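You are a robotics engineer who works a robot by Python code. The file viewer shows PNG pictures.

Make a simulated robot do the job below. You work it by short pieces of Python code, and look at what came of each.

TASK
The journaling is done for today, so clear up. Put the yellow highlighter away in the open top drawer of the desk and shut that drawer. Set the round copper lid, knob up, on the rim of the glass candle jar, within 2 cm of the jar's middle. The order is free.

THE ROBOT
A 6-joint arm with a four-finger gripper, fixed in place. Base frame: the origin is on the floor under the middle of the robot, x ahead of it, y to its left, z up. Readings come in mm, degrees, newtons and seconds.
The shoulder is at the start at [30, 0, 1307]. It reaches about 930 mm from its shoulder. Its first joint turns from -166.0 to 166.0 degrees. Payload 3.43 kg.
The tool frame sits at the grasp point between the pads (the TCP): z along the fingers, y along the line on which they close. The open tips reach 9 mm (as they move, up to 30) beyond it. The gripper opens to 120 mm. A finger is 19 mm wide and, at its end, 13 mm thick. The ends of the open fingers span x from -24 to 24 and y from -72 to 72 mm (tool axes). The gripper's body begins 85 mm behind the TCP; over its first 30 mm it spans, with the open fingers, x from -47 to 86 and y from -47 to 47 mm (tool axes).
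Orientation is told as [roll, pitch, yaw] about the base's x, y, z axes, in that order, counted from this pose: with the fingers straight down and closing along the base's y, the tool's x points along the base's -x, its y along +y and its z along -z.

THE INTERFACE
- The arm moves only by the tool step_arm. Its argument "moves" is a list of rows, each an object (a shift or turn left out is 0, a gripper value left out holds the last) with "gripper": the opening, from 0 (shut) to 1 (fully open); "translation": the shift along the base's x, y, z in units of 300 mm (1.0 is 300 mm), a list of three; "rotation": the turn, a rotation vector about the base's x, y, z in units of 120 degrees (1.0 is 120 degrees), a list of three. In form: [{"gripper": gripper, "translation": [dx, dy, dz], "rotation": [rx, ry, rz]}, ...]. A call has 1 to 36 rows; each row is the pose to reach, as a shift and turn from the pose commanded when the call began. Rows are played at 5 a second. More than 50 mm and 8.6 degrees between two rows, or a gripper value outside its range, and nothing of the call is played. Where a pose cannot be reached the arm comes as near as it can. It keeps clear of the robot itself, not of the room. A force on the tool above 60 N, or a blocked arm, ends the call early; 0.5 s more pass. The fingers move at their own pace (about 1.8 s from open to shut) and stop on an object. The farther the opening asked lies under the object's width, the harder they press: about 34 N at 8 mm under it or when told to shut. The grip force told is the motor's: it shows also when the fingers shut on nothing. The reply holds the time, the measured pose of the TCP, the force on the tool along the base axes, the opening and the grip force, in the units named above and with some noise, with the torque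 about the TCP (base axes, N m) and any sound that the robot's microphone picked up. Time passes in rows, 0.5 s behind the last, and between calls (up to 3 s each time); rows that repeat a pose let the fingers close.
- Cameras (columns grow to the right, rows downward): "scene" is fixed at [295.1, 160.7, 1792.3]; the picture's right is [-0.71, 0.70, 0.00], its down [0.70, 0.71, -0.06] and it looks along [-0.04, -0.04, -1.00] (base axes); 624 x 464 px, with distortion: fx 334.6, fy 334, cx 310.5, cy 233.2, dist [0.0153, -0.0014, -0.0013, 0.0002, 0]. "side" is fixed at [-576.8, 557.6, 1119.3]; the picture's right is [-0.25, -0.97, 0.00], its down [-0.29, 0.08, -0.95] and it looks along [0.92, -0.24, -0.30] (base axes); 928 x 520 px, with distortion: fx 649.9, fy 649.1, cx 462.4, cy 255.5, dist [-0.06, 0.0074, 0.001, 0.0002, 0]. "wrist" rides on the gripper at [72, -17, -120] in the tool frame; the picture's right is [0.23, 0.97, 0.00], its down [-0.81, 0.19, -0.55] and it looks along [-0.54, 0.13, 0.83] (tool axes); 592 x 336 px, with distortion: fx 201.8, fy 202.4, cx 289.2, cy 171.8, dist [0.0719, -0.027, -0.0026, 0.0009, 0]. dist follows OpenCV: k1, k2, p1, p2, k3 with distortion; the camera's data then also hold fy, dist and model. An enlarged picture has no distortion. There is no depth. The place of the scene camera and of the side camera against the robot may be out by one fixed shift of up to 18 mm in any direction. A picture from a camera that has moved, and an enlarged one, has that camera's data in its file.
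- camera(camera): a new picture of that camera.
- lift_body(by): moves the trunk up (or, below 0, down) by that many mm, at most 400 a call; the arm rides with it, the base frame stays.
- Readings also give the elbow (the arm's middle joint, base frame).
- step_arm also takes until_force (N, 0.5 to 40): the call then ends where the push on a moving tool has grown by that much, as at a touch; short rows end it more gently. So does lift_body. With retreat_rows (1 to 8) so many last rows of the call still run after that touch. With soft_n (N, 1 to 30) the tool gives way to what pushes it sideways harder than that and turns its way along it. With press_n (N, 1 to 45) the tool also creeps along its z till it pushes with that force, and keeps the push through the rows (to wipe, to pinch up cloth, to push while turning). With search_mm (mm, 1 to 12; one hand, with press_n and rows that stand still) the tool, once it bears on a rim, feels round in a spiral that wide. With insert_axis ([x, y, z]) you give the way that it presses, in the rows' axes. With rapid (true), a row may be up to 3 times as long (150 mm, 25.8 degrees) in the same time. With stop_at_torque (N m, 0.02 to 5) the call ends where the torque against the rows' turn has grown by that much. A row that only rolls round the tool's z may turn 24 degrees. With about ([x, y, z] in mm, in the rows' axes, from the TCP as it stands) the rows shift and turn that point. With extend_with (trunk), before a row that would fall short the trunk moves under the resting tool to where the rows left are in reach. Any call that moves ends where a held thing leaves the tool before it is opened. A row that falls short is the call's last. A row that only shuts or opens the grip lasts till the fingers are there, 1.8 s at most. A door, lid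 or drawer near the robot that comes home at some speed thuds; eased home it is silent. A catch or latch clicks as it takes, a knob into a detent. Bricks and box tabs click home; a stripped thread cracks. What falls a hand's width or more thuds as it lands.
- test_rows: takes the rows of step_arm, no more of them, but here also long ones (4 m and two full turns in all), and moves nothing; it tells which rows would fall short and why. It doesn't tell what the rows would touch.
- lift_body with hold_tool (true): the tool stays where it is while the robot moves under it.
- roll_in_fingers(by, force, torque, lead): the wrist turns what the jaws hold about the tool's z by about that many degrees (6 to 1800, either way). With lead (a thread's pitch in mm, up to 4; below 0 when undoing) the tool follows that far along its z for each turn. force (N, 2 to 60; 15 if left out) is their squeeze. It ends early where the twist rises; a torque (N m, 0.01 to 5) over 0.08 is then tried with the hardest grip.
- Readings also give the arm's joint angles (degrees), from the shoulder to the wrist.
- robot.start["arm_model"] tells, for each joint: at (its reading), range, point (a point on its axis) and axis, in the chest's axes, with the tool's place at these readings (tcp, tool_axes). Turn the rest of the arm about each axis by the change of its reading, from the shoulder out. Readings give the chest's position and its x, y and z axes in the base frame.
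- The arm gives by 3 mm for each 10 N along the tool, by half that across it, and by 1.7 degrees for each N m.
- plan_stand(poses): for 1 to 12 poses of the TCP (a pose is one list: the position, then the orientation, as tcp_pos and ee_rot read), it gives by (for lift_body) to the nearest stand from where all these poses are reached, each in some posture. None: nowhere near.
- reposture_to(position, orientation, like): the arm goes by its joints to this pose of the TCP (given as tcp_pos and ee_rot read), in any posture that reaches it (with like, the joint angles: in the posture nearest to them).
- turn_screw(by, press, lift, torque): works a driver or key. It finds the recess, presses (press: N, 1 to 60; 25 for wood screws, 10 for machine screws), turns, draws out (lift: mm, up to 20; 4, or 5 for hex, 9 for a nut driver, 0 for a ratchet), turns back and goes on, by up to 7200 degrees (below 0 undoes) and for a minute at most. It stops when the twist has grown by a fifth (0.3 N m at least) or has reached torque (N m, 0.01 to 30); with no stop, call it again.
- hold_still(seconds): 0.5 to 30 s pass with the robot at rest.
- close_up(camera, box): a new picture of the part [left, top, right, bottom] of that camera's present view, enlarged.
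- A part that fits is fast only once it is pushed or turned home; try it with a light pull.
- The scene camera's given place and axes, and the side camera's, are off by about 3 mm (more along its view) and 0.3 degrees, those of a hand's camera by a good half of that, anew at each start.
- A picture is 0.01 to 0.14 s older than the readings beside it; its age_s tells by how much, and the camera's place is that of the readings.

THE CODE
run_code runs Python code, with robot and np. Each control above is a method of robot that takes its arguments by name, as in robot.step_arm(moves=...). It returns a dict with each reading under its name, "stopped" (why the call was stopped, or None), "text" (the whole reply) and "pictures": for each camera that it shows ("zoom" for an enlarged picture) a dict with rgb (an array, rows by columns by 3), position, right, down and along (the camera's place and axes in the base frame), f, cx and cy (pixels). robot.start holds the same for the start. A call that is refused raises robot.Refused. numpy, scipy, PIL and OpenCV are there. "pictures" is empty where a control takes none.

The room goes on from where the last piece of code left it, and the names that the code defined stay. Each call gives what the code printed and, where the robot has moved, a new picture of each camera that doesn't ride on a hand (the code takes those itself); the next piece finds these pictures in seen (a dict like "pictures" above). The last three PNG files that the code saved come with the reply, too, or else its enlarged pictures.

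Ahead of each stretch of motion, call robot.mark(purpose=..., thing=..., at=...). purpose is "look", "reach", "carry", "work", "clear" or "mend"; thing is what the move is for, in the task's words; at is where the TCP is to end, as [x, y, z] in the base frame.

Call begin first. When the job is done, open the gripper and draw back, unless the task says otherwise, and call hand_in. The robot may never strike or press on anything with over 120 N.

Request:
begin()

```text
The code runs in /workdir/runs/start0.
time_s: 0.0
tcp_pos: [26.6, 404.9, 1029.9]
ee_rot: [-0.1, 0.0, 0.1]
contact_force: [-0.1, 0.2, 0.2]
torque: [0.0, 0.05, -0.03]
grip_width: 119.8
grip_force: 0.1
joint angles: [-90.4, 37.5, 0.0, 119.8, -0.1, 22.7, 90.5]
elbow: [28.0, 244.8, 1568.2]
trunk travel left (down, up): [-218.0, 222.0]
chest position: [0.7, -1.5, 1306.7]
chest axes: [[1.0, -0.0004, 0.0], [0.0004, 1.0, 0.0], [0.0, 0.0, 1.0]]
at 0 s; pictures: scene, side
```

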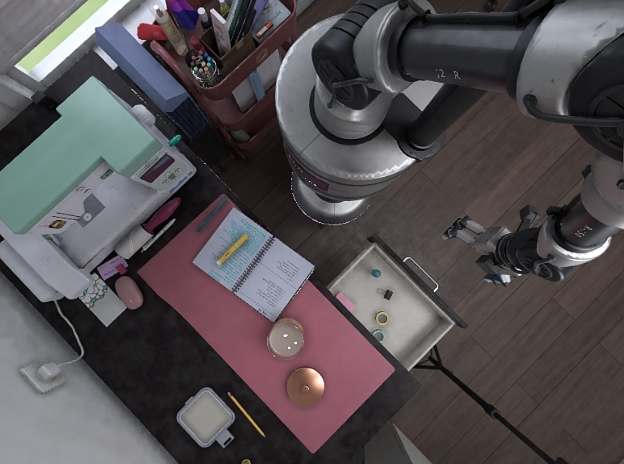

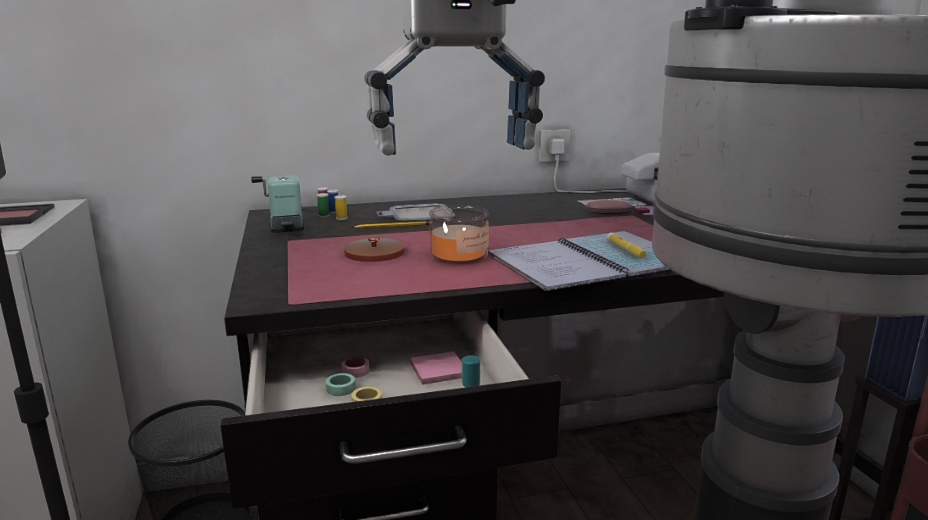

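```python
import json
from PIL import Image
print({k:v for k,v in robot.start.items() if k not in('pictures',)})
for k,p in robot.start['pictures'].items():
    print(k,{a:b for a,b in p.items() if a!='rgb'})
def save(p,name):
    Image.fromarray(np.asarray(p['rgb']).astype(np.uint8)).save(name)
Z={}
def zoom(cam,box,name):
    r=robot.close_up(camera=cam,box=box)
    p=r['pictures']['zoom']; Z[name]=p; save(p,name+'.png')
    print(name,p['rgb'].shape,{a:b for a,b in p.items() if a!='rgb'})
    return p
zoom('scene',[190,205,290,290],'s_hl')
zoom('scene',[245,305,355,415],'s_lid')
zoom('scene',[315,225,475,385],'s_dr')
```

```text
{'stopped': None, 'text': 'time_s: 0.0\ntcp_pos: [26.6, 404.9, 1029.9]\nee_rot: [-0.1, 0.0, 0.1]\ncontact_force: [-0.1, 0.2, 0.2]\ntorque: [0.0, 0.05, -0.03]\ngrip_width: 119.8\ngrip_force: 0.1\njoint angles: [-90.4, 37.5, 0.0, 119.8, -0.1, 22.7, 90.5]\nelbow: [28.0, 244.8, 1568.2]\ntrunk travel left (down, up): [-218.0, 222.0]\nchest position: [0.7, -1.5, 1306.7]\nchest axes: [[1.0, -0.0004, 0.0], [0.0004, 1.0, 0.0], [0.0, 0.0, 1.0]]', 'time_s': 0.0, 'tcp_pos': [26.6, 404.9, 1029.9], 'ee_rot': [-0.1, 0.0, 0.1], 'contact_force': [-0.1, 0.2, 0.2], 'torque': [0.0, 0.05, -0.03], 'grip_width': 119.8, 'grip_force': 0.1, 'joint angles': [-90.4, 37.5, 0.0, 119.8, -0.1, 22.7, 90.5], 'elbow': [28.0, 244.8, 1568.2], 'trunk travel left (down, up)': [-218.0, 222.0], 'chest position': [0.7, -1.5, 1306.7], 'chest axes': [[1.0, -0.0004, 0.0], [0.0004, 1.0, 0.0], [0.0, 0.0, 1.0]], 'arm_model': {'at': [-90.42, 37.5, 0.0, 119.83, -0.05, 22.67, 90.49], 'range': [[-164.0, 164.0], [-84.0, 118.0], [0.0, 0.0], [2.0, 147.0], [-164.0, 164.0], [-115.0, 115.0], [-172.0, 172.0]], 'point': [[30.0, 0.0, -163.8], [30.0, 0.0, 0.0], [29.5, 64.6, 84.2], [28.2, 244.6, 258.0],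 [27.7, 319.0, 175.9], [27.1, 404.6, -28.9], [27.1, 404.6, -98.9]], 'axis': [[0.0, 0.0, -1.0], [-1.0, -0.0072, 0.0], [0.0, 0.0, 0.0], [-1.0, -0.0072, 0.0], [-0.0028, 0.3855, -0.9227], [-1.0, -0.0081, -0.0004], [0.0004, 0.0001, -1.0]], 'slides': [False, False, False, False, False, False, False], 'tcp': [27.2, 404.6, -276.9], 'tool_axes': [[-1.0, 0.0004, -0.0004], [0.0004, 1.0, 0.0001], [0.0004, 0.0001, -1.0]]}}
scene {'position': array([ 295.1,  160.7, 1792.3]), 'right': array([-0.7125,  0.7017,  0.    ]), 'down': array([ 0.7003,  0.7111, -0.0623]), 'along': array([-0.0437, -0.0444, -0.9981]), 'f': 334.6, 'cx': 310.5, 'cy': 233.2, 'fy': 334.0, 'dist': array([ 0.0153, -0.0014, -0.0013,  0.0002,  0.    ]), 'model': 'radial', 'age_s': 0.03}
wrist {'position': array([ -44.6,  387.3, 1150.4]), 'right': array([-2.289e-01,  9.734e-01,  1.000e-04]), 'down': array([0.8111, 0.1906, 0.553 ]), 'along': array([ 0.5384,  0.1266, -0.8331]), 'f': 201.8, 'cx': 289.2, 'cy': 171.8, 'fy': 202.4, 'dist': array([ 0.0719, -0.027 , -0.0026,  0.0009,  0.    ]), 'model': 'radial', 'age_s': 0.036}
side {'position': array([-576.8,  557.6, 1119.3]), 'right': array([-0.249 , -0.9685,  0.    ]), 'down': array([-0.2938,  0.0755, -0.9529]), 'along': array([ 0.9229, -0.2373, -0.3034]), 'f': 649.9, 'cx': 462.4, 'cy': 255.5, 'fy': 649.1, 'dist': array([-0.06  ,  0.0074,  0.001 ,  0.0002,  0.    ]), 'model': 'radial', 'age_s': 0.035}
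s_hl (458, 624, 3) {'position': array([ 295.1,  160.7, 1792.3]), 'right': array([-0.7125,  0.7017,  0.    ]), 'down': array([ 0.7003,  0.7111, -0.0623]), 'along': array([-0.0437, -0.0444, -0.9981]), 'f': 1800.9, 'cx': 690.8, 'cy': 152.0, 'age_s': 0.03}
s_lid (458, 624, 3) {'position': array([ 295.1,  160.7, 1792.3]), 'right': array([-0.7125,  0.7017,  0.    ]), 'down': array([ 0.7003,  0.7111, -0.0623]), 'along': array([-0.0437, -0.0444, -0.9981]), 'f': 1396.9, 'cx': 355.8, 'cy': -300.2, 'age_s': 0.03}
s_dr (458, 624, 3) {'position': array([ 295.1,  160.7, 1792.3]), 'right': array([-0.7125,  0.7017,  0.    ]), 'down': array([ 0.7003,  0.7111, -0.0623]), 'along': array([-0.0437, -0.0444, -0.9981]), 'f': 958.4, 'cx': 70.8, 'cy': 23.5, 'age_s': 0.03}
at 0 s; pictures: s_hl.png, s_lid.png, s_dr.png
```

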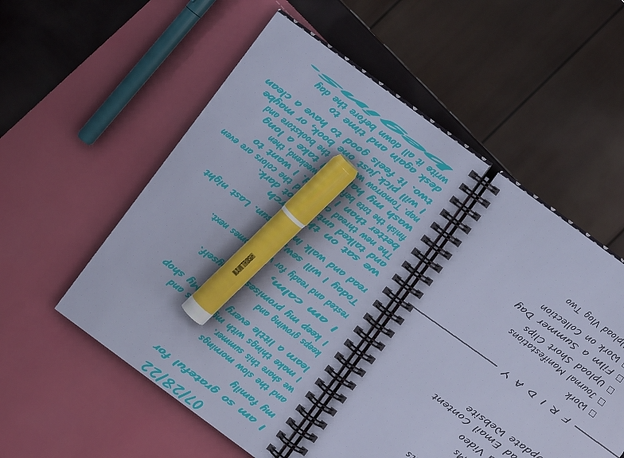

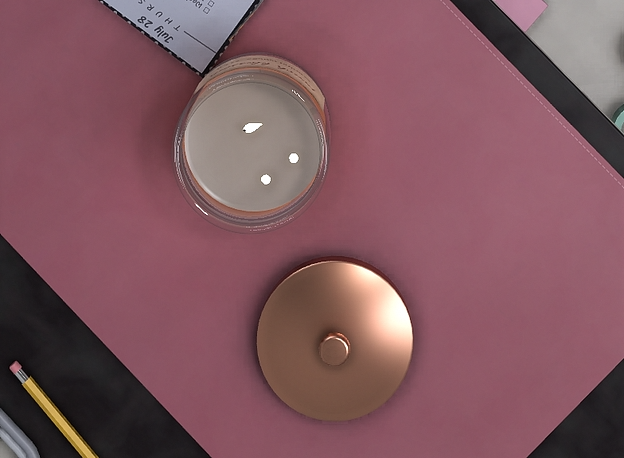

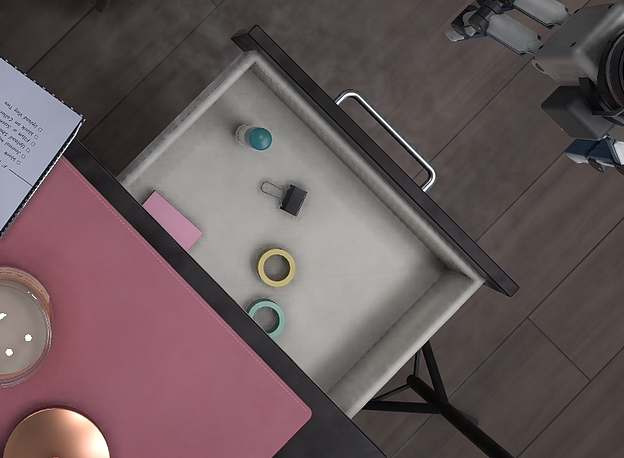

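```python
zoom('side',[335,190,505,280],'d_lid')
zoom('side',[540,215,690,295],'d_hl')
zoom('side',[200,290,580,520],'d_dr')
```

```text
d_lid (518, 928, 3) {'position': array([-576.8,  557.6, 1119.3]), 'right': array([-0.249 , -0.9685,  0.    ]), 'down': array([-0.2938,  0.0755, -0.9529]), 'along': array([ 0.9229, -0.2373, -0.3034]), 'f': 3538.2, 'cx': 695.9, 'cy': 371.4, 'age_s': 0.035}
d_hl (518, 928, 3) {'position': array([-576.8,  557.6, 1119.3]), 'right': array([-0.249 , -0.9685,  0.    ]), 'down': array([-0.2938,  0.0755, -0.9529]), 'along': array([ 0.9229, -0.2373, -0.3034]), 'f': 3976.7, 'cx': -475.3, 'cy': 262.8, 'age_s': 0.035}
d_dr (518, 928, 3) {'position': array([-576.8,  557.6, 1119.3]), 'right': array([-0.249 , -0.9685,  0.    ]), 'down': array([-0.2938,  0.0755, -0.9529]), 'along': array([ 0.9229, -0.2373, -0.3034]), 'f': 1432.5, 'cx': 627.7, 'cy': -76.2, 'age_s': 0.035}
at 0 s; pictures: d_lid.png, d_hl.png, d_dr.png
```

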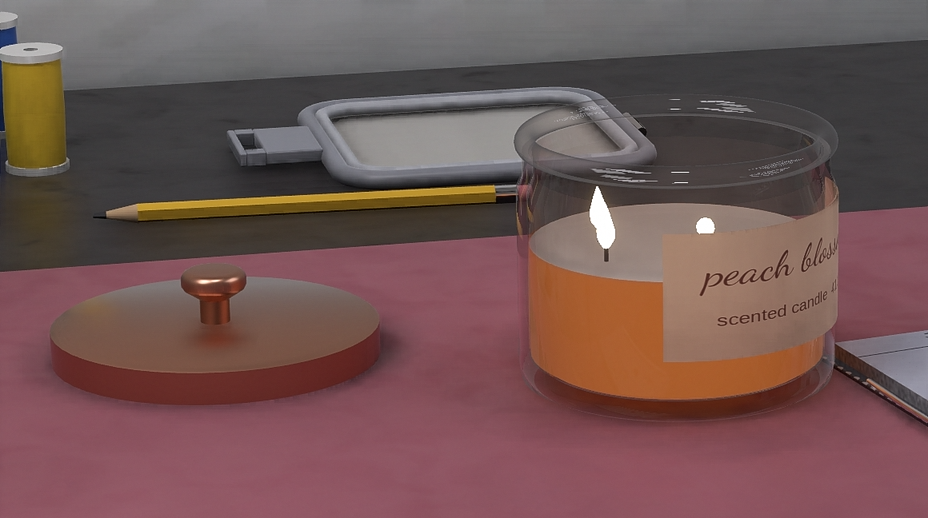

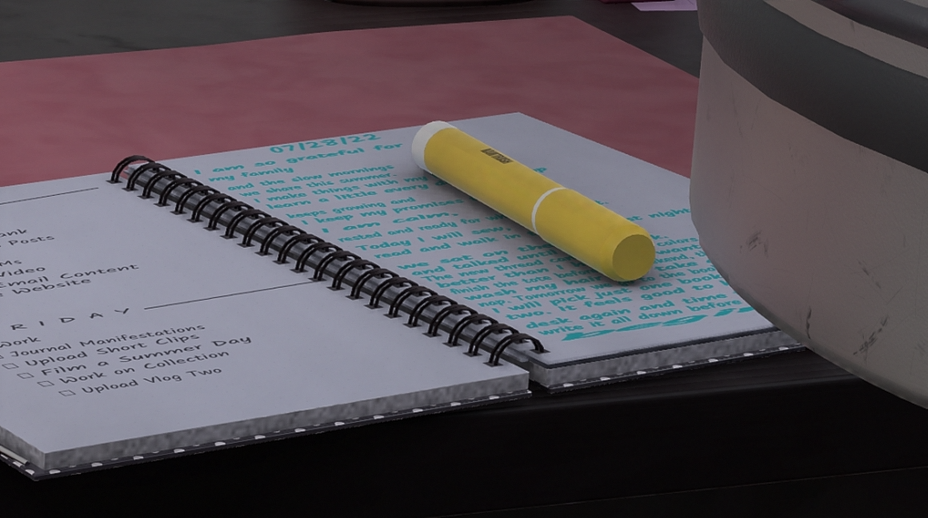

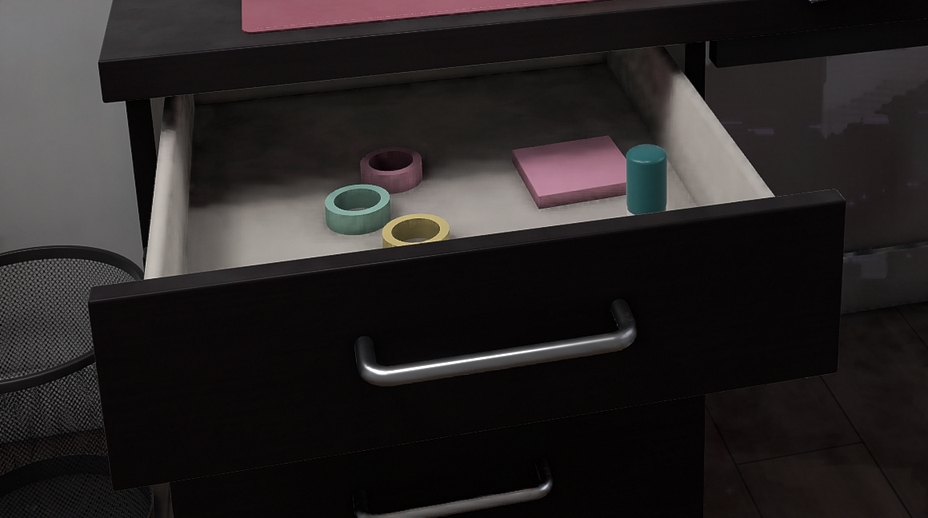

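```python
r=robot.camera(camera='wrist'); W0=r['pictures']['wrist']
Image.fromarray(W0['rgb']).resize((1184,672),Image.LANCZOS).save('w0.png')
r=robot.camera(camera='scene'); S0=r['pictures']['scene']
Image.fromarray(S0['rgb']).resize((1248,928),Image.LANCZOS).save('s0.png')
r=robot.camera(camera='side'); D0=r['pictures']['side']
```

```text
at 0 s; pictures: w0.png, s0.png
```

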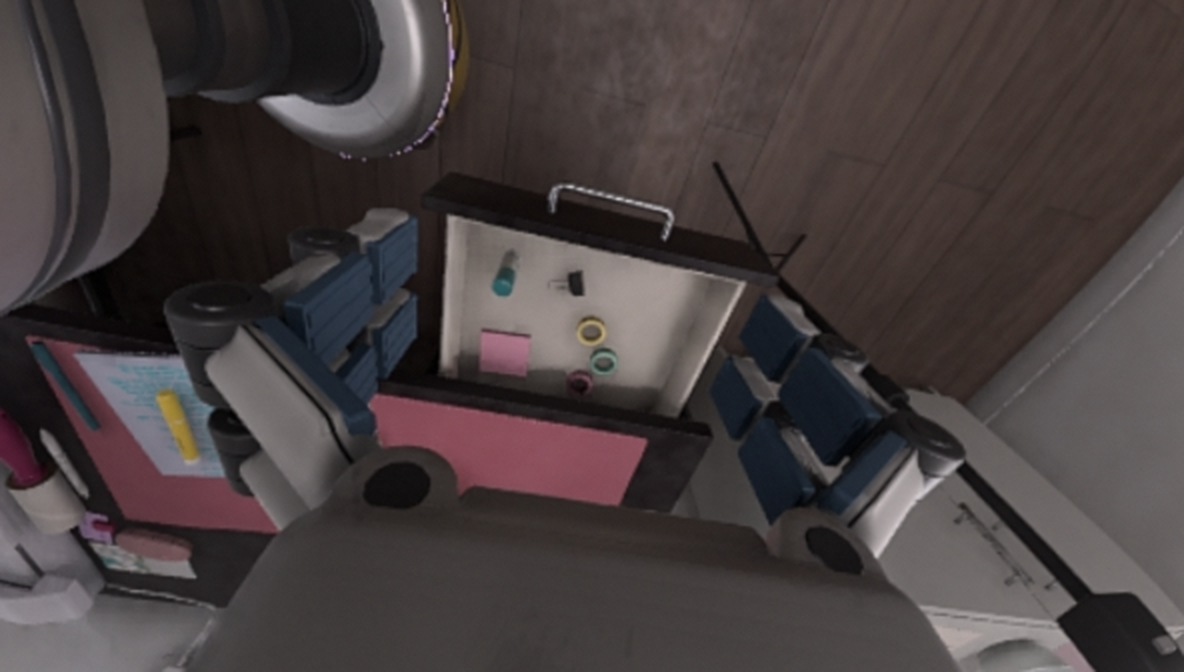

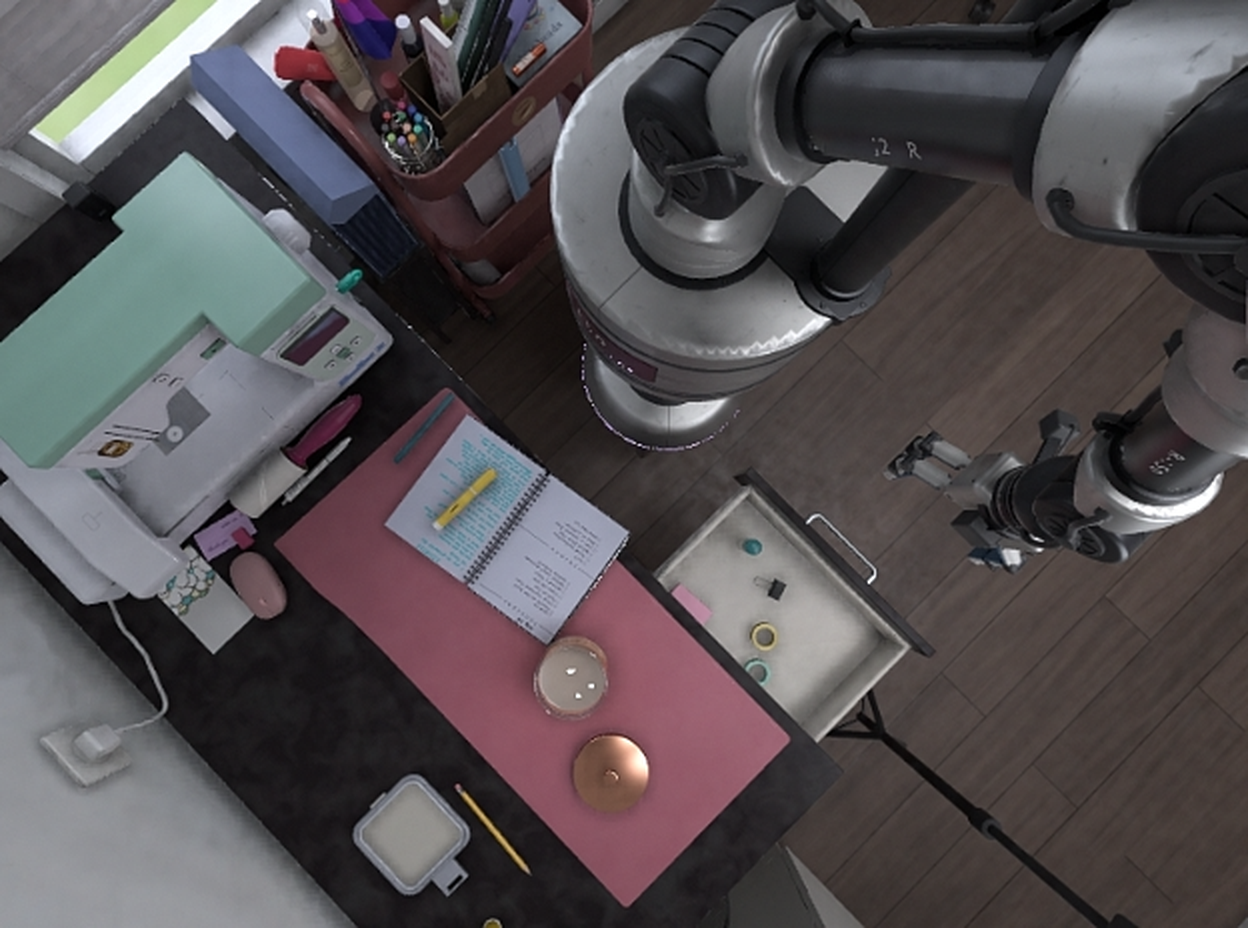

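```python
import cv2
from scipy.spatial.transform import Rotation as R
def ray(p,u,v):
    f=p['f']; fy=p.get('fy',f)
    if p.get('dist') is not None:
        K=np.array([[f,0,p['cx']],[0,fy,p['cy']],[0,0,1.]])
        x,y=cv2.undistortPointsIter(np.array([[[u,v]]],float),K,np.array(p['dist'],float),None,None,(3,100,1e-9))[0,0]
    else: x,y=(u-p['cx'])/f,(v-p['cy'])/fy
    d=x*np.array(p['right'])+y*np.array(p['down'])+np.array(p['along'])
    return np.array(p['position'],float),d/np.linalg.norm(d)
def proj(p,X):
    X=np.atleast_2d(np.array(X,float))-p['position']
    c=np.stack([X@p['right'],X@p['down'],X@p['along']],1)
    f=p['f']; fy=p.get('fy',f)
    K=np.array([[f,0,p['cx']],[0,fy,p['cy']],[0,0,1.]])
    d=np.array(p['dist'],float) if p.get('dist') is not None else np.zeros(5)
    return cv2.projectPoints(c,np.zeros(3),np.zeros(3),K,d)[0][:,0]
def tri(*obs):
    A=np.zeros((3,3));b=np.zeros(3);rs=[ray(*o) for o in obs]
    for o,d in rs:
        M=np.eye(3)-np.outer(d,d);A+=M;b+=M@o
    X=np.linalg.solve(A,b)
    return X.round(1),[round(float(np.linalg.norm(np.cross(X-o,d))),1) for o,d in rs]
def onz(p,u,v,z):
    o,d=ray(p,u,v);return (o+d*(z-o[2])/d[2]).round(1)
P={}
P['knobtop']=tri((Z['s_lid'],334,350),(Z['d_lid'],213,271))
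P['rim']=tri((Z['s_lid'],250.5,151),(Z['d_lid'],677,139))
P['hl_cap']=tri((Z['s_hl'],348,163),(Z['d_hl'],635,258))
P['hl_end']=tri((Z['s_hl'],192,314),(Z['d_hl'],432,144))
P['nb_corner']=tri((Z['s_hl'],55,308),(Z['d_hl'],519,112))
P['mat_corner']=tri((Z['s_dr'],312,414),(Z['d_dr'],243,32))
P['drf_L']=tri((Z['s_dr'],519,288),(Z['d_dr'],89,303))
P['drf_R']=tri((Z['s_dr'],256,24),(Z['d_dr'],846,201))
P['glue']=tri((Z['s_dr'],260,138),(Z['d_dr'],646,151))
P['ytape']=tri((Z['s_dr'],276,268),(Z['d_dr'],416,228))
P['gtape']=tri((Z['s_dr'],266,319),(Z['d_dr'],357,197))
P['desk']=tri((S0,421,386),(Z['d_dr'],99,62))
P['handle']=tri((Z['s_dr'],393,132),(Z['d_dr'],500,359))
for k,v in P.items(): print(k,v, (proj(W0,v[0])[0]*2+.5).round())
zoom('wrist',[200,70,400,230],'w_dr')
zoom('wrist',[20,160,140,260],'w_hl')
```

```text
knobtop (array([581.8, 429.5, 787.8]), [0.7, 0.7]) [514. 545.]
rim (array([515.6, 283.8, 840.7]), [0.7, 0.7]) [406. 543.]
hl_cap (array([392.3, -17.2, 776.3]), [1.4, 1.4]) [160. 403.]
hl_end (array([514.2, -16.4, 776.5]), [0.3, 0.3]) [189. 470.]
nb_corner (array([568.8, -75.3, 768.1]), [0.8, 0.8]) [158. 485.]
mat_corner (array([358. , 586.2, 757.2]), [1.2, 1.2]) [651. 449.]
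drf_L (array([100.9, 665.6, 719.2]), [2.2, 2.2]) [786. 285.]
drf_R (array([100. , 257.1, 721.1]), [2.0, 2.0]) [422. 201.]
glue (array([187.6, 350.5, 721.7]), [0.9, 0.9]) [503. 297.]
ytape (array([274.7, 485.2, 640.1]), [1.9, 1.9]) [594. 341.]
gtape (array([325.6, 519.3, 640.8]), [1.1, 1.1]) [606. 372.]
desk (array([336.9, 676.5, 753.6]), [1.0, 1.0]) [717. 448.]
handle (array([ 67.8, 462.3, 673.2]), [1.2, 1.2]) [620. 205.]
w_dr (335, 592, 3) {'position': array([ -44.6,  387.3, 1150.4]), 'right': array([-2.289e-01,  9.734e-01,  1.000e-04]), 'down': array([0.8111, 0.1906, 0.553 ]), 'along': array([ 0.5384,  0.1266, -0.8331]), 'f': 429.0, 'cx': 274.2, 'cy': 211.4, 'age_s': 0.036}
w_hl (335, 592, 3) {'position': array([ -44.6,  387.3, 1150.4]), 'right': array([-2.289e-01,  9.734e-01,  1.000e-04]), 'down': array([0.8111, 0.1906, 0.553 ]), 'along': array([ 0.5384,  0.1266, -0.8331]), 'f': 695.8, 'cx': 993.7, 'cy': 38.4, 'age_s': 0.036}
at 0 s; pictures: w_dr.png, w_hl.png
```

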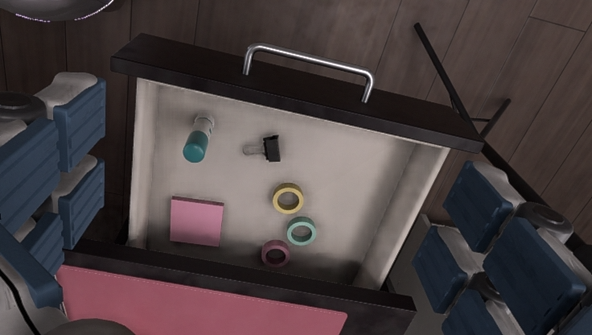

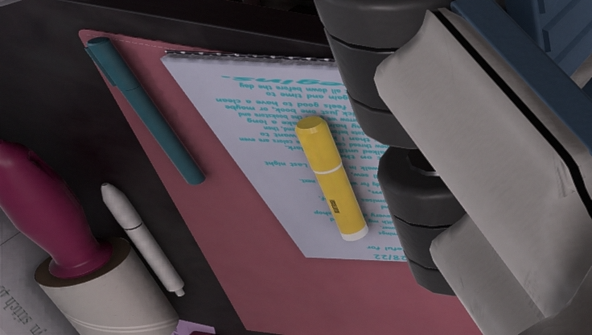

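```python
from scipy.optimize import least_squares
cor=[('ytape','w_dr',287.5,199),('gtape','w_dr',301.5,232),('glue','w_dr',194,154),('mat_corner','w_dr',348,313),('desk','w_dr',416,311),('drf_R','w_dr',112,57),('drf_L','w_dr',484,141),('hl_cap','w_hl',310,122),('hl_end','w_hl',356,236),('nb_corner','w_hl',306,258),('handle','w_dr',312,58)]
def res(s): return np.concatenate([(proj(Z[w],P[k][0]+s)[0]-[u,v])/Z[w]['f']*500 for k,w,u,v in cor])
o=least_squares(res,np.zeros(3));print(o.x,res(o.x).reshape(-1,2).round(1))
zoom('side',[420,290,570,400],'d_glue')
zoom('scene',[345,235,415,305],'s_glue')
zoom('side',[215,290,365,430],'d_left')
```

```text
[ -2.90284536  -3.13546753 -13.28084606] [[ 0.5  2.4]
 [-0.   1.6]
 [-0.4 -1. ]
 [-0.4 -0.3]
 [-0.4 -0.2]
 [-0.5 -1.3]
 [-0.5  1.4]
 [-0.2 -0.5]
 [-0.5 -2.4]
 [-0.7 -1.2]
 [ 3.   1.8]]
d_glue (518, 928, 3) {'position': array([-576.8,  557.6, 1119.3]), 'right': array([-0.249 , -0.9685,  0.    ]), 'down': array([-0.2938,  0.0755, -0.9529]), 'along': array([ 0.9229, -0.2373, -0.3034]), 'f': 3044.5, 'cx': 310.5, 'cy': -161.9, 'age_s': 0.035}
s_glue (458, 624, 3) {'position': array([ 295.1,  160.7, 1792.3]), 'right': array([-0.7125,  0.7017,  0.    ]), 'down': array([ 0.7003,  0.7111, -0.0623]), 'along': array([-0.0437, -0.0444, -0.9981]), 'f': 2187.6, 'cx': -141.8, 'cy': -11.6, 'age_s': 0.03}
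d_left (518, 928, 3) {'position': array([-576.8,  557.6, 1119.3]), 'right': array([-0.249 , -0.9685,  0.    ]), 'down': array([-0.2938,  0.0755, -0.9529]), 'along': array([ 0.9229, -0.2373, -0.3034]), 'f': 2369.0, 'cx': 1098.4, 'cy': -126.3, 'age_s': 0.035}
at 0 s; pictures: d_glue.png, s_glue.png, d_left.png
```

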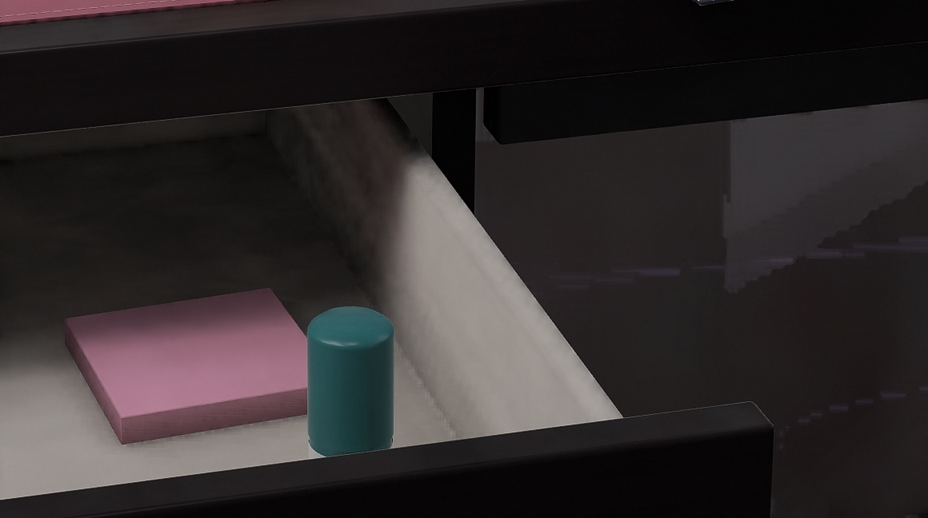

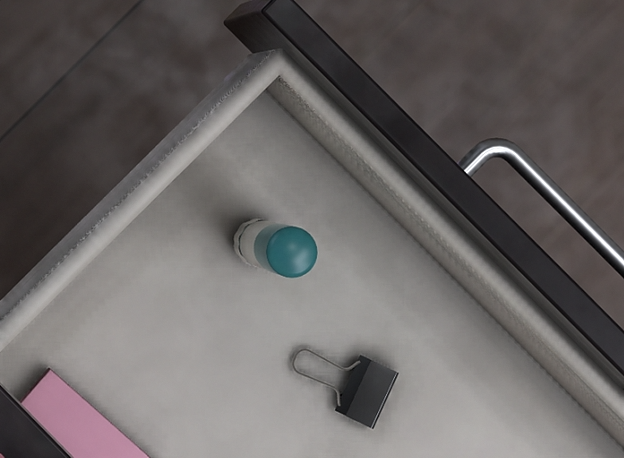

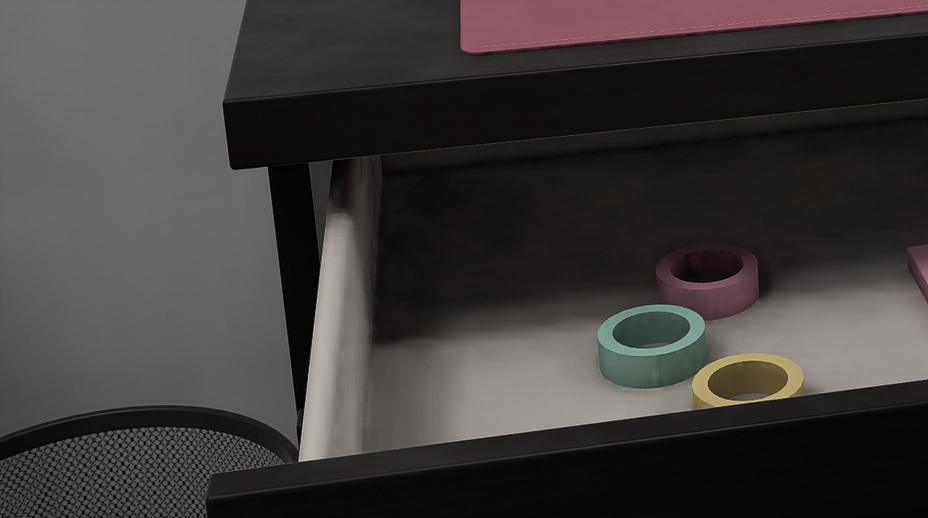

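```python
def onx(p,u,v,x):
    o,d=ray(p,u,v);return (o+d*(x-o[0])/d[0]).round(1)
print('glue',tri((Z['s_glue'],292,251),(Z['d_glue'],350,318)))
print('glue sil top',onx(Z['d_glue'],350,307,194),onx(Z['d_glue'],350,307,187.6))
print('glue side',onx(Z['d_glue'],307,333,187.6),onx(Z['d_glue'],394,333,187.6))
print('desk top/bottom L',onx(Z['d_left'],223,100,337),onx(Z['d_left'],230,169,337))
print('desk bottom', onx(Z['d_left'],920,100,337),onx(Z['d_glue'],0,135,337),onx(Z['d_glue'],430,93,337))
print('desk edge',onz(Z['s_dr'],118,180,755),onz(Z['s_dr'],352,421,755))
print('cab side',[onx(Z['d_left'],268,167,x) for x in (337,347,357,367)])
print('front top',tri((Z['s_glue'],261,12),(Z['d_glue'],752,402)))
print('drawer side top', onz(Z['s_glue'],276,50,705),onz(Z['s_dr'],484,281,705))
print('sticky',tri((Z['s_glue'],49,368),(Z['d_dr'],641,183)),tri((Z['s_dr'],202,233),(Z['d_glue'],121,417)))
print('sticky bottom',onx(Z['d_glue'],123,443,312))
print('gtape bottom',onx(Z['d_left'],655,387,305))
# lid
print('lid top center',tri((Z['s_lid'],334.5,341),(Z['d_lid'],215,327)))
for nm,(u,v) in dict(knobtop=(213,271),knob_l=(181,281),knob_r=(246,280),knob_under=(214,295),stem_l=(200,310),stem_r=(230,310),stem_b=(215,321),lidL=(50,330),lidR=(381,322),lidLb=(52,360),lidRb=(381,350)).items():
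    o,d=ray(Z['d_lid'],u,v); c=P['knobtop'][0]; n=(c-o)*[1,1,0]; n/=np.linalg.norm(n); print(nm,(o+d*((c-o)@n)/(d@n)).round(1))
for nm,(u,v) in dict(rimL=(514,143),rimR=(838,138),botL=(521,365),botR=(833,362),flame=(597,185)).items():
    o,d=ray(Z['d_lid'],u,v); c=P['rim'][0]; n=(c-o)*[1,1,0]; n/=np.linalg.norm(n); print(nm,(o+d*((c-o)@n)/(d@n)).round(1))
```

```text
glue (array([187.3, 350.9, 722.9]), [1.4, 1.4])
glue sil top [194.  347.6 722.5] [187.6 349.3 725.8]
glue side [187.6 362.1 719.1] [187.6 336.1 715.8]
desk top/bottom L [337.  675.9 754.1] [337.  676.4 724.7]
desk bottom [337.  400.4 724.8] [337.  427.3 725.5] [337.  281.  725.2]
desk edge [331.7 270.  755. ] [333.3 623.1 755. ]
cab side [array([337. , 662.3, 723.9]), array([347. , 663.4, 719.6]), array([357. , 664.6, 715.2]), array([367. , 665.7, 710.9])]
front top (array([114.7, 257.8, 721.2]), [2.2, 2.2])
drawer side top [121.  279.9 705. ] [120.8 642.  705. ]
sticky (array([312.7, 320.6, 631.9]), [1.5, 1.5]) (array([308.2, 396.2, 634. ]), [1.7, 1.7])
sticky bottom [312.  393.3 621.6]
gtape bottom [305. 519. 623.]
lid top center (array([582.7, 430.1, 767.9]), [1.3, 1.3])
knobtop [581.7 428.9 787.6]
knob_l [582.9 439.7 784.5]
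knob_r [580.5 417.9 784. ]
knob_under [581.7 428.9 779.1]
stem_l [582.3 433.8 774. ]
stem_r [581.2 423.7 773.6]
stem_b [581.7 428.9 769.9]
lidL [587.8 484.  769.1]
lidR [575.5 372.9 767.1]
lidLb [587.8 483.9 758.4]
lidRb [575.6 373.1 757.1]
rimL [528.4 334.9 839.3]
rimR [502.6 232.  840.8]
botL [528.1 333.8 763.1]
botR [502.8 232.8 763.9]
flame [521.8 308.7 825. ]
at 0 s; pictures: none, as the robot has not moved
```

```python
SH=np.array([-3,-3,-13.5])
for poses in ([[579,426,797,0,0,0]],[[579,426,797,0,-8,20]],[[579,426,797,0,-8,20],[579,426,900,0,-8,20],[513,281,880,0,-8,20],[450,-20,784,0,0,0],[212,550,640,0,0,0],[20,460,675,0,0,0],[290,460,675,0,0,0]]):
    try: print(robot.plan_stand(poses=poses)['text'])
    except Exception as e: print(e)
for u,v in [(652,245),(668,30),(700,285)]:
    o,d=ray(D0,u,v); t=-(o[:2]@d[:2])/(d[:2]@d[:2]); X=o+t*d; print(X.round(),np.hypot(*X[:2]))
for z in (700,800,900):
    print(z,onz(S0,295,30,z),onz(S0,210,95,z),onz(S0,188,92,z))
zoom('scene',[430,185,590,305],'s_grip')
zoom('side',[340,0,570,170],'d_grip')
zoom('side',[628,200,928,520],'d_body')
```

```text
by: None
by: None
by: None
[ 91. 149. 894.] 174.89759567435817
[  92.  152. 1142.] 177.38341014057795
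[ 67.  93. 846.] 114.23694354498657
700 [-198.1 -414.8  700. ] [ 161.6 -453.5  700. ] [ 207. -512.  700.]
800 [-152.9 -362.1  800. ] [ 173.9 -397.2  800. ] [ 215.1 -450.5  800. ]
900 [-107.8 -309.4  900. ] [ 186.1 -341.   900. ] [ 223.1 -388.9  900. ]
s_grip (458, 624, 3) {'position': array([ 295.1,  160.7, 1792.3]), 'right': array([-0.7125,  0.7017,  0.    ]), 'down': array([ 0.7003,  0.7111, -0.0623]), 'along': array([-0.0437, -0.0444, -0.9981]), 'f': 1279.7, 'cx': -444.9, 'cy': 183.7, 'age_s': 0.03}
d_grip (518, 928, 3) {'position': array([-576.8,  557.6, 1119.3]), 'right': array([-0.249 , -0.9685,  0.    ]), 'down': array([-0.2938,  0.0755, -0.9529]), 'along': array([ 0.9229, -0.2373, -0.3034]), 'f': 1942.6, 'cx': 486.4, 'cy': 774.5, 'age_s': 0.035}
d_body (518, 928, 3) {'position': array([-576.8,  557.6, 1119.3]), 'right': array([-0.249 , -0.9685,  0.    ]), 'down': array([-0.2938,  0.0755, -0.9529]), 'along': array([ 0.9229, -0.2373, -0.3034]), 'f': 1012.2, 'cx': 159.5, 'cy': 89.8, 'age_s': 0.035}
at 0 s; pictures: scene, side, s_grip.png, d_grip.png, d_body.png
```

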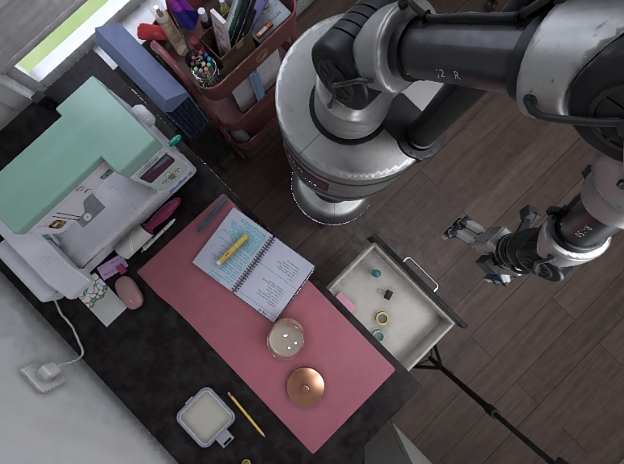

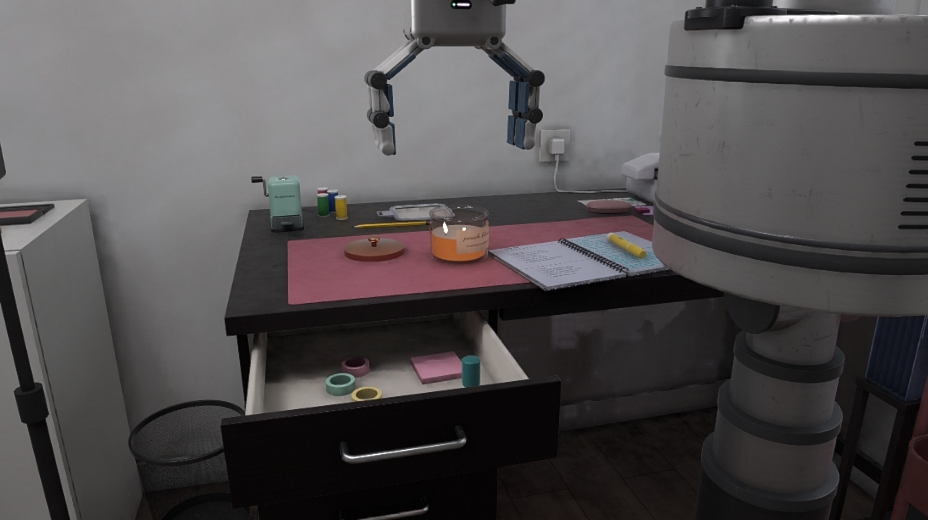

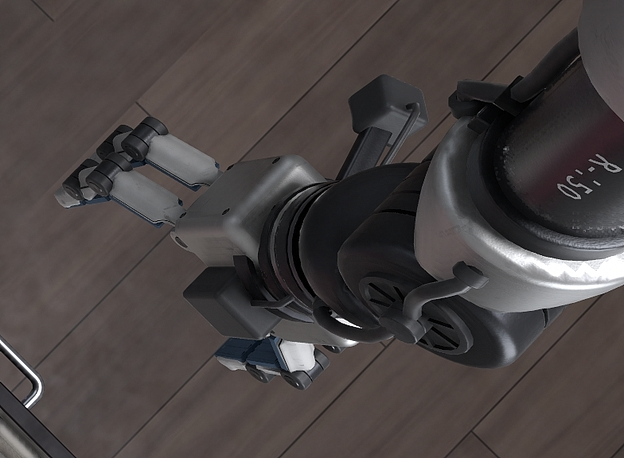

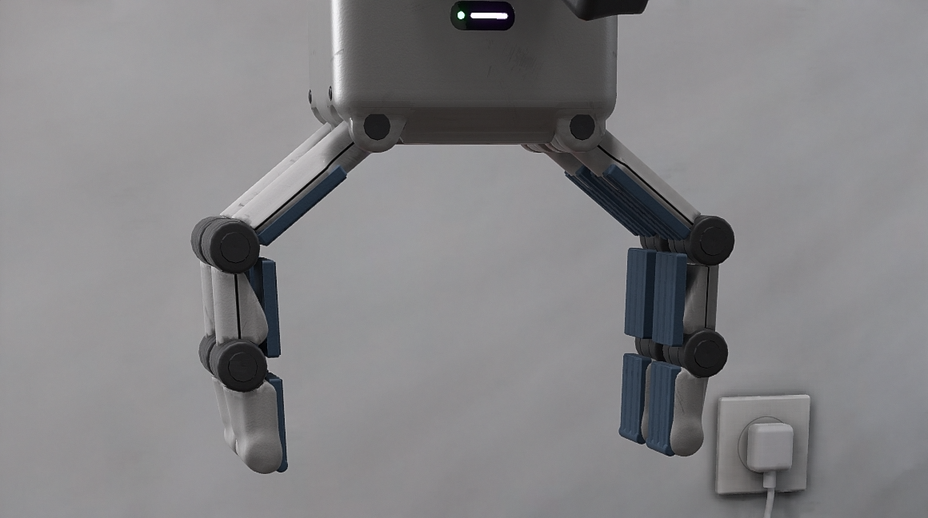

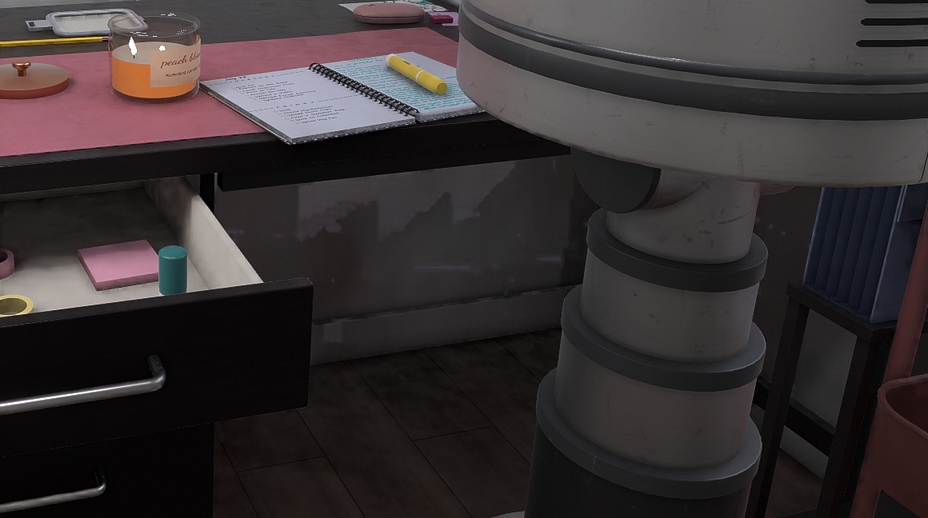

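```python
for yaw in (0,20,38):
    for lean in (8,10,12,14,16,20,25):
        print(yaw,lean,robot.plan_stand(poses=[[579,426,797,0,-lean,yaw]])['text'].replace('\n',' '))
for p in [[513,281,880,0,-12,38],[513,281,880,0,0,38],[450,-20,784,0,0,0],[212,550,640,0,0,0],[20,460,675,0,0,0],[290,460,675,0,0,0]]:
    print(p,robot.plan_stand(poses=[p])['text'])
def Rm(rpy): return R.from_euler('xyz',rpy,degrees=True)
p0=np.array(robot.start['tcp_pos'])
for lean in (6,8,10,12):
    r=robot.test_rows(moves=[{'translation':list((np.array([579,426,797+205])-p0)/300),'rotation':list(Rm([0,-lean,38]).as_rotvec(degrees=True)/120)}])
    print(lean,r['text'])
```

```text
0 8 by: None
0 10 by: None
0 12 by: None
0 14 by: None
0 16 by: -200.0
0 20 by: -200.0
0 25 by: -200.0
20 8 by: None
20 10 by: None
20 12 by: -200.0
20 14 by: -200.0
20 16 by: -200.0
20 20 by: -200.0
20 25 by: -200.0
38 8 by: None
38 10 by: None
38 12 by: -200.0
38 14 by: -200.0
38 16 by: -200.0
38 20 by: -200.0
38 25 by: -200.0
[513, 281, 880, 0, -12, 38] by: 0.0
[513, 281, 880, 0, 0, 38] by: -100.0
[450, -20, 784, 0, 0, 0] by: 0.0
[212, 550, 640, 0, 0, 0] by: -200.0
[20, 460, 675, 0, 0, 0] by: None
[290, 460, 675, 0, 0, 0] by: -200.0
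6 every row is in reach
8 every row is in reach
10 every row is in reach
12 every row is in reach
at 0 s; pictures: scene, side
```

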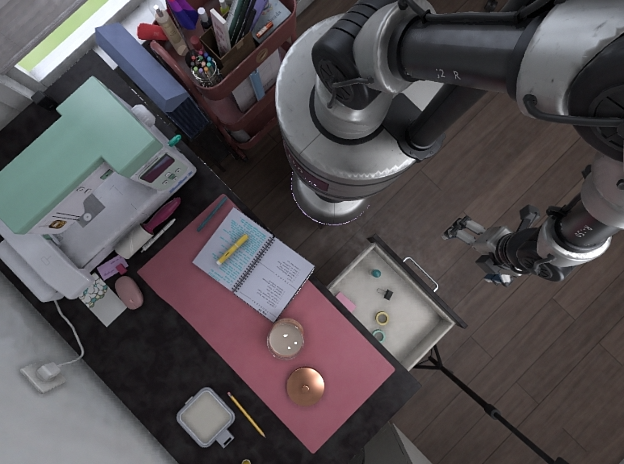

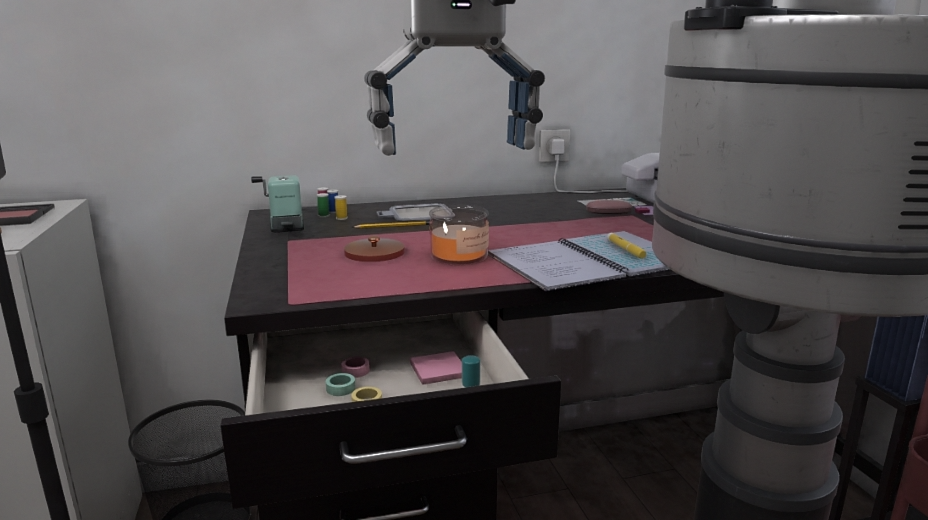

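```python
from scipy.spatial.transform import Slerp
from scipy.ndimage import gaussian_filter1d
last=robot.start
def cur(): return np.array(last['tcp_pos'],float),Rm(last['ee_rot'])
def plan(wps,rpy=None,grip=None,step=42,blend=25,gspan=(0,.7),rspan=(0,.9),ramp=3,start=None,hold=0):
    p0,R0=cur() if start is None else start
    pts=np.array([p0]+[np.array(w,float) for w in wps])
    seg=np.linalg.norm(np.diff(pts,axis=0),axis=1); s=np.r_[0,np.cumsum(seg)]
    n=max(int(s[-1])+1,20); ss=np.linspace(0,s[-1],n)
    C=np.stack([np.interp(ss,s,pts[:,i]) for i in range(3)],1)
    if len(wps)>1 and blend>0:
        E=np.r_[2*C[0]-C[:0:-1],C,2*C[-1]-C[-2::-1]]
        C=gaussian_filter1d(E,blend,axis=0,mode='nearest')[n-1:2*n-1]; C[0]=pts[0]; C[-1]=pts[-1]
    l=np.r_[0,np.cumsum(np.linalg.norm(np.diff(C,axis=0),axis=1))]; L=l[-1]
    rv=np.zeros(3) if rpy is None else (Rm(rpy)*R0.inv()).as_rotvec(degrees=True)
    g0=last['grip_width']/120
    sm=lambda u,a:(lambda t:t*t*(3-2*t))(np.clip((u-a[0])/(a[1]-a[0]),0,1))
    for N in range(1,200):
        i=np.arange(N); v=np.minimum(1,np.minimum(i+1,N-i)/(ramp+1.)); u=np.cumsum(v)/v.sum()
        if np.diff(np.r_[0,u]).max()*L<=step*v.max()+1e-6 and np.diff(np.r_[0,sm(u,rspan)]).max()*np.linalg.norm(rv)<=8: break
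    rows=[]
    for uu in u:
        p=np.array([np.interp(uu*L,l,C[:,k]) for k in range(3)])
        row={'translation':[float(a) for a in (p-p0)/300],'rotation':[float(a) for a in rv*sm(uu,rspan)/120]}
        if grip is not None and uu>=gspan[0]: row['gripper']=float(grip)
        rows.append(row)
    return rows+[dict(rows[-1]) for _ in range(hold)]
def run(rows,**kw):
    global last
    last=robot.step_arm(moves=rows,**kw); print(len(rows),'rows\n'+last['text']); return last
GR=[0,-7,25]
zt=Rm(GR).apply([0,0,-1])
knob=np.array([579,426.5,770.])
G=knob-21*zt; PRE=G+[0,0,45]
robot.mark(purpose='reach',thing='round copper lid',at=[float(a) for a in G.round(1)])
last=robot.lift_body(by=-205); print(last['text'])
rows=plan([[330,425,880],[520,432,872],PRE],GR,grip=0.42,blend=30)
t=robot.test_rows(moves=rows)['text']; print(t)
if t.startswith('every row') and not last['stopped']:
    run(rows)
    W1=robot.camera(camera='wrist')['pictures']['wrist']
    Image.fromarray(W1['rgb']).resize((1184,672),Image.LANCZOS).save('w1.png')
    zoom('side',[325,180,505,280],'d_lid2')
    print(proj(W1,[knob+[0,0,4],P['rim'][0]+SH]))
```

```text
time_s: 3.1
tcp_pos: [27.5, 403.9, 824.3]
ee_rot: [-0.1, 0.0, 0.1]
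contact_force: [0.6, -0.1, 1.1]
torque: [-0.01, -0.06, 0.01]
grip_width: 119.8
grip_force: 0.0
joint angles: [-90.4, 37.5, 0.0, 119.9, -0.1, 22.6, 90.5]
elbow: [26.9, 242.8, 1361.0]
trunk travel left (down, up): [-13.0, 427.0]
chest position: [-0.2, 1.6, 1101.6]
chest axes: [[1.0, 0.0, 0.0], [0.0, 1.0, 0.0], [0.0, 0.0, 1.0]]
every row is in reach
17 rows
time_s: 6.9
tcp_pos: [576.9, 425.8, 837.6]
ee_rot: [0.0, -6.9, 24.8]
contact_force: [-1.2, 0.1, -0.2]
torque: [0.01, 0.02, 0.01]
grip_width: 50.6
grip_force: 0.0
joint angles: [-38.5, 72.2, 0.0, 40.5, -1.9, 60.6, 14.5]
elbow: [302.5, 215.6, 1179.0]
joints allow a turn about the tool's z of: [150.0, -180.0]
trunk travel left (down, up): [-13.0, 427.0]
chest position: [-0.4, 1.5, 1101.6]
chest axes: [[1.0, 0.0, 0.0002], [0.0, 1.0, 0.0001], [-0.0002, -0.0001, 1.0]]
d_lid2 (518, 928, 3) {'position': array([-576.8,  557.6, 1119.3]), 'right': array([-0.249 , -0.9685,  0.    ]), 'down': array([-0.2938,  0.0755, -0.9529]), 'along': array([ 0.9229, -0.2373, -0.3034]), 'f': 3339.8, 'cx': 708.9, 'cy': 391.1, 'age_s': 0.043}
[[290.74056167 124.99679714]
 [135.28222126 -81.71262837]]
at 7 s; pictures: scene, side, w1.png, d_lid2.png
```

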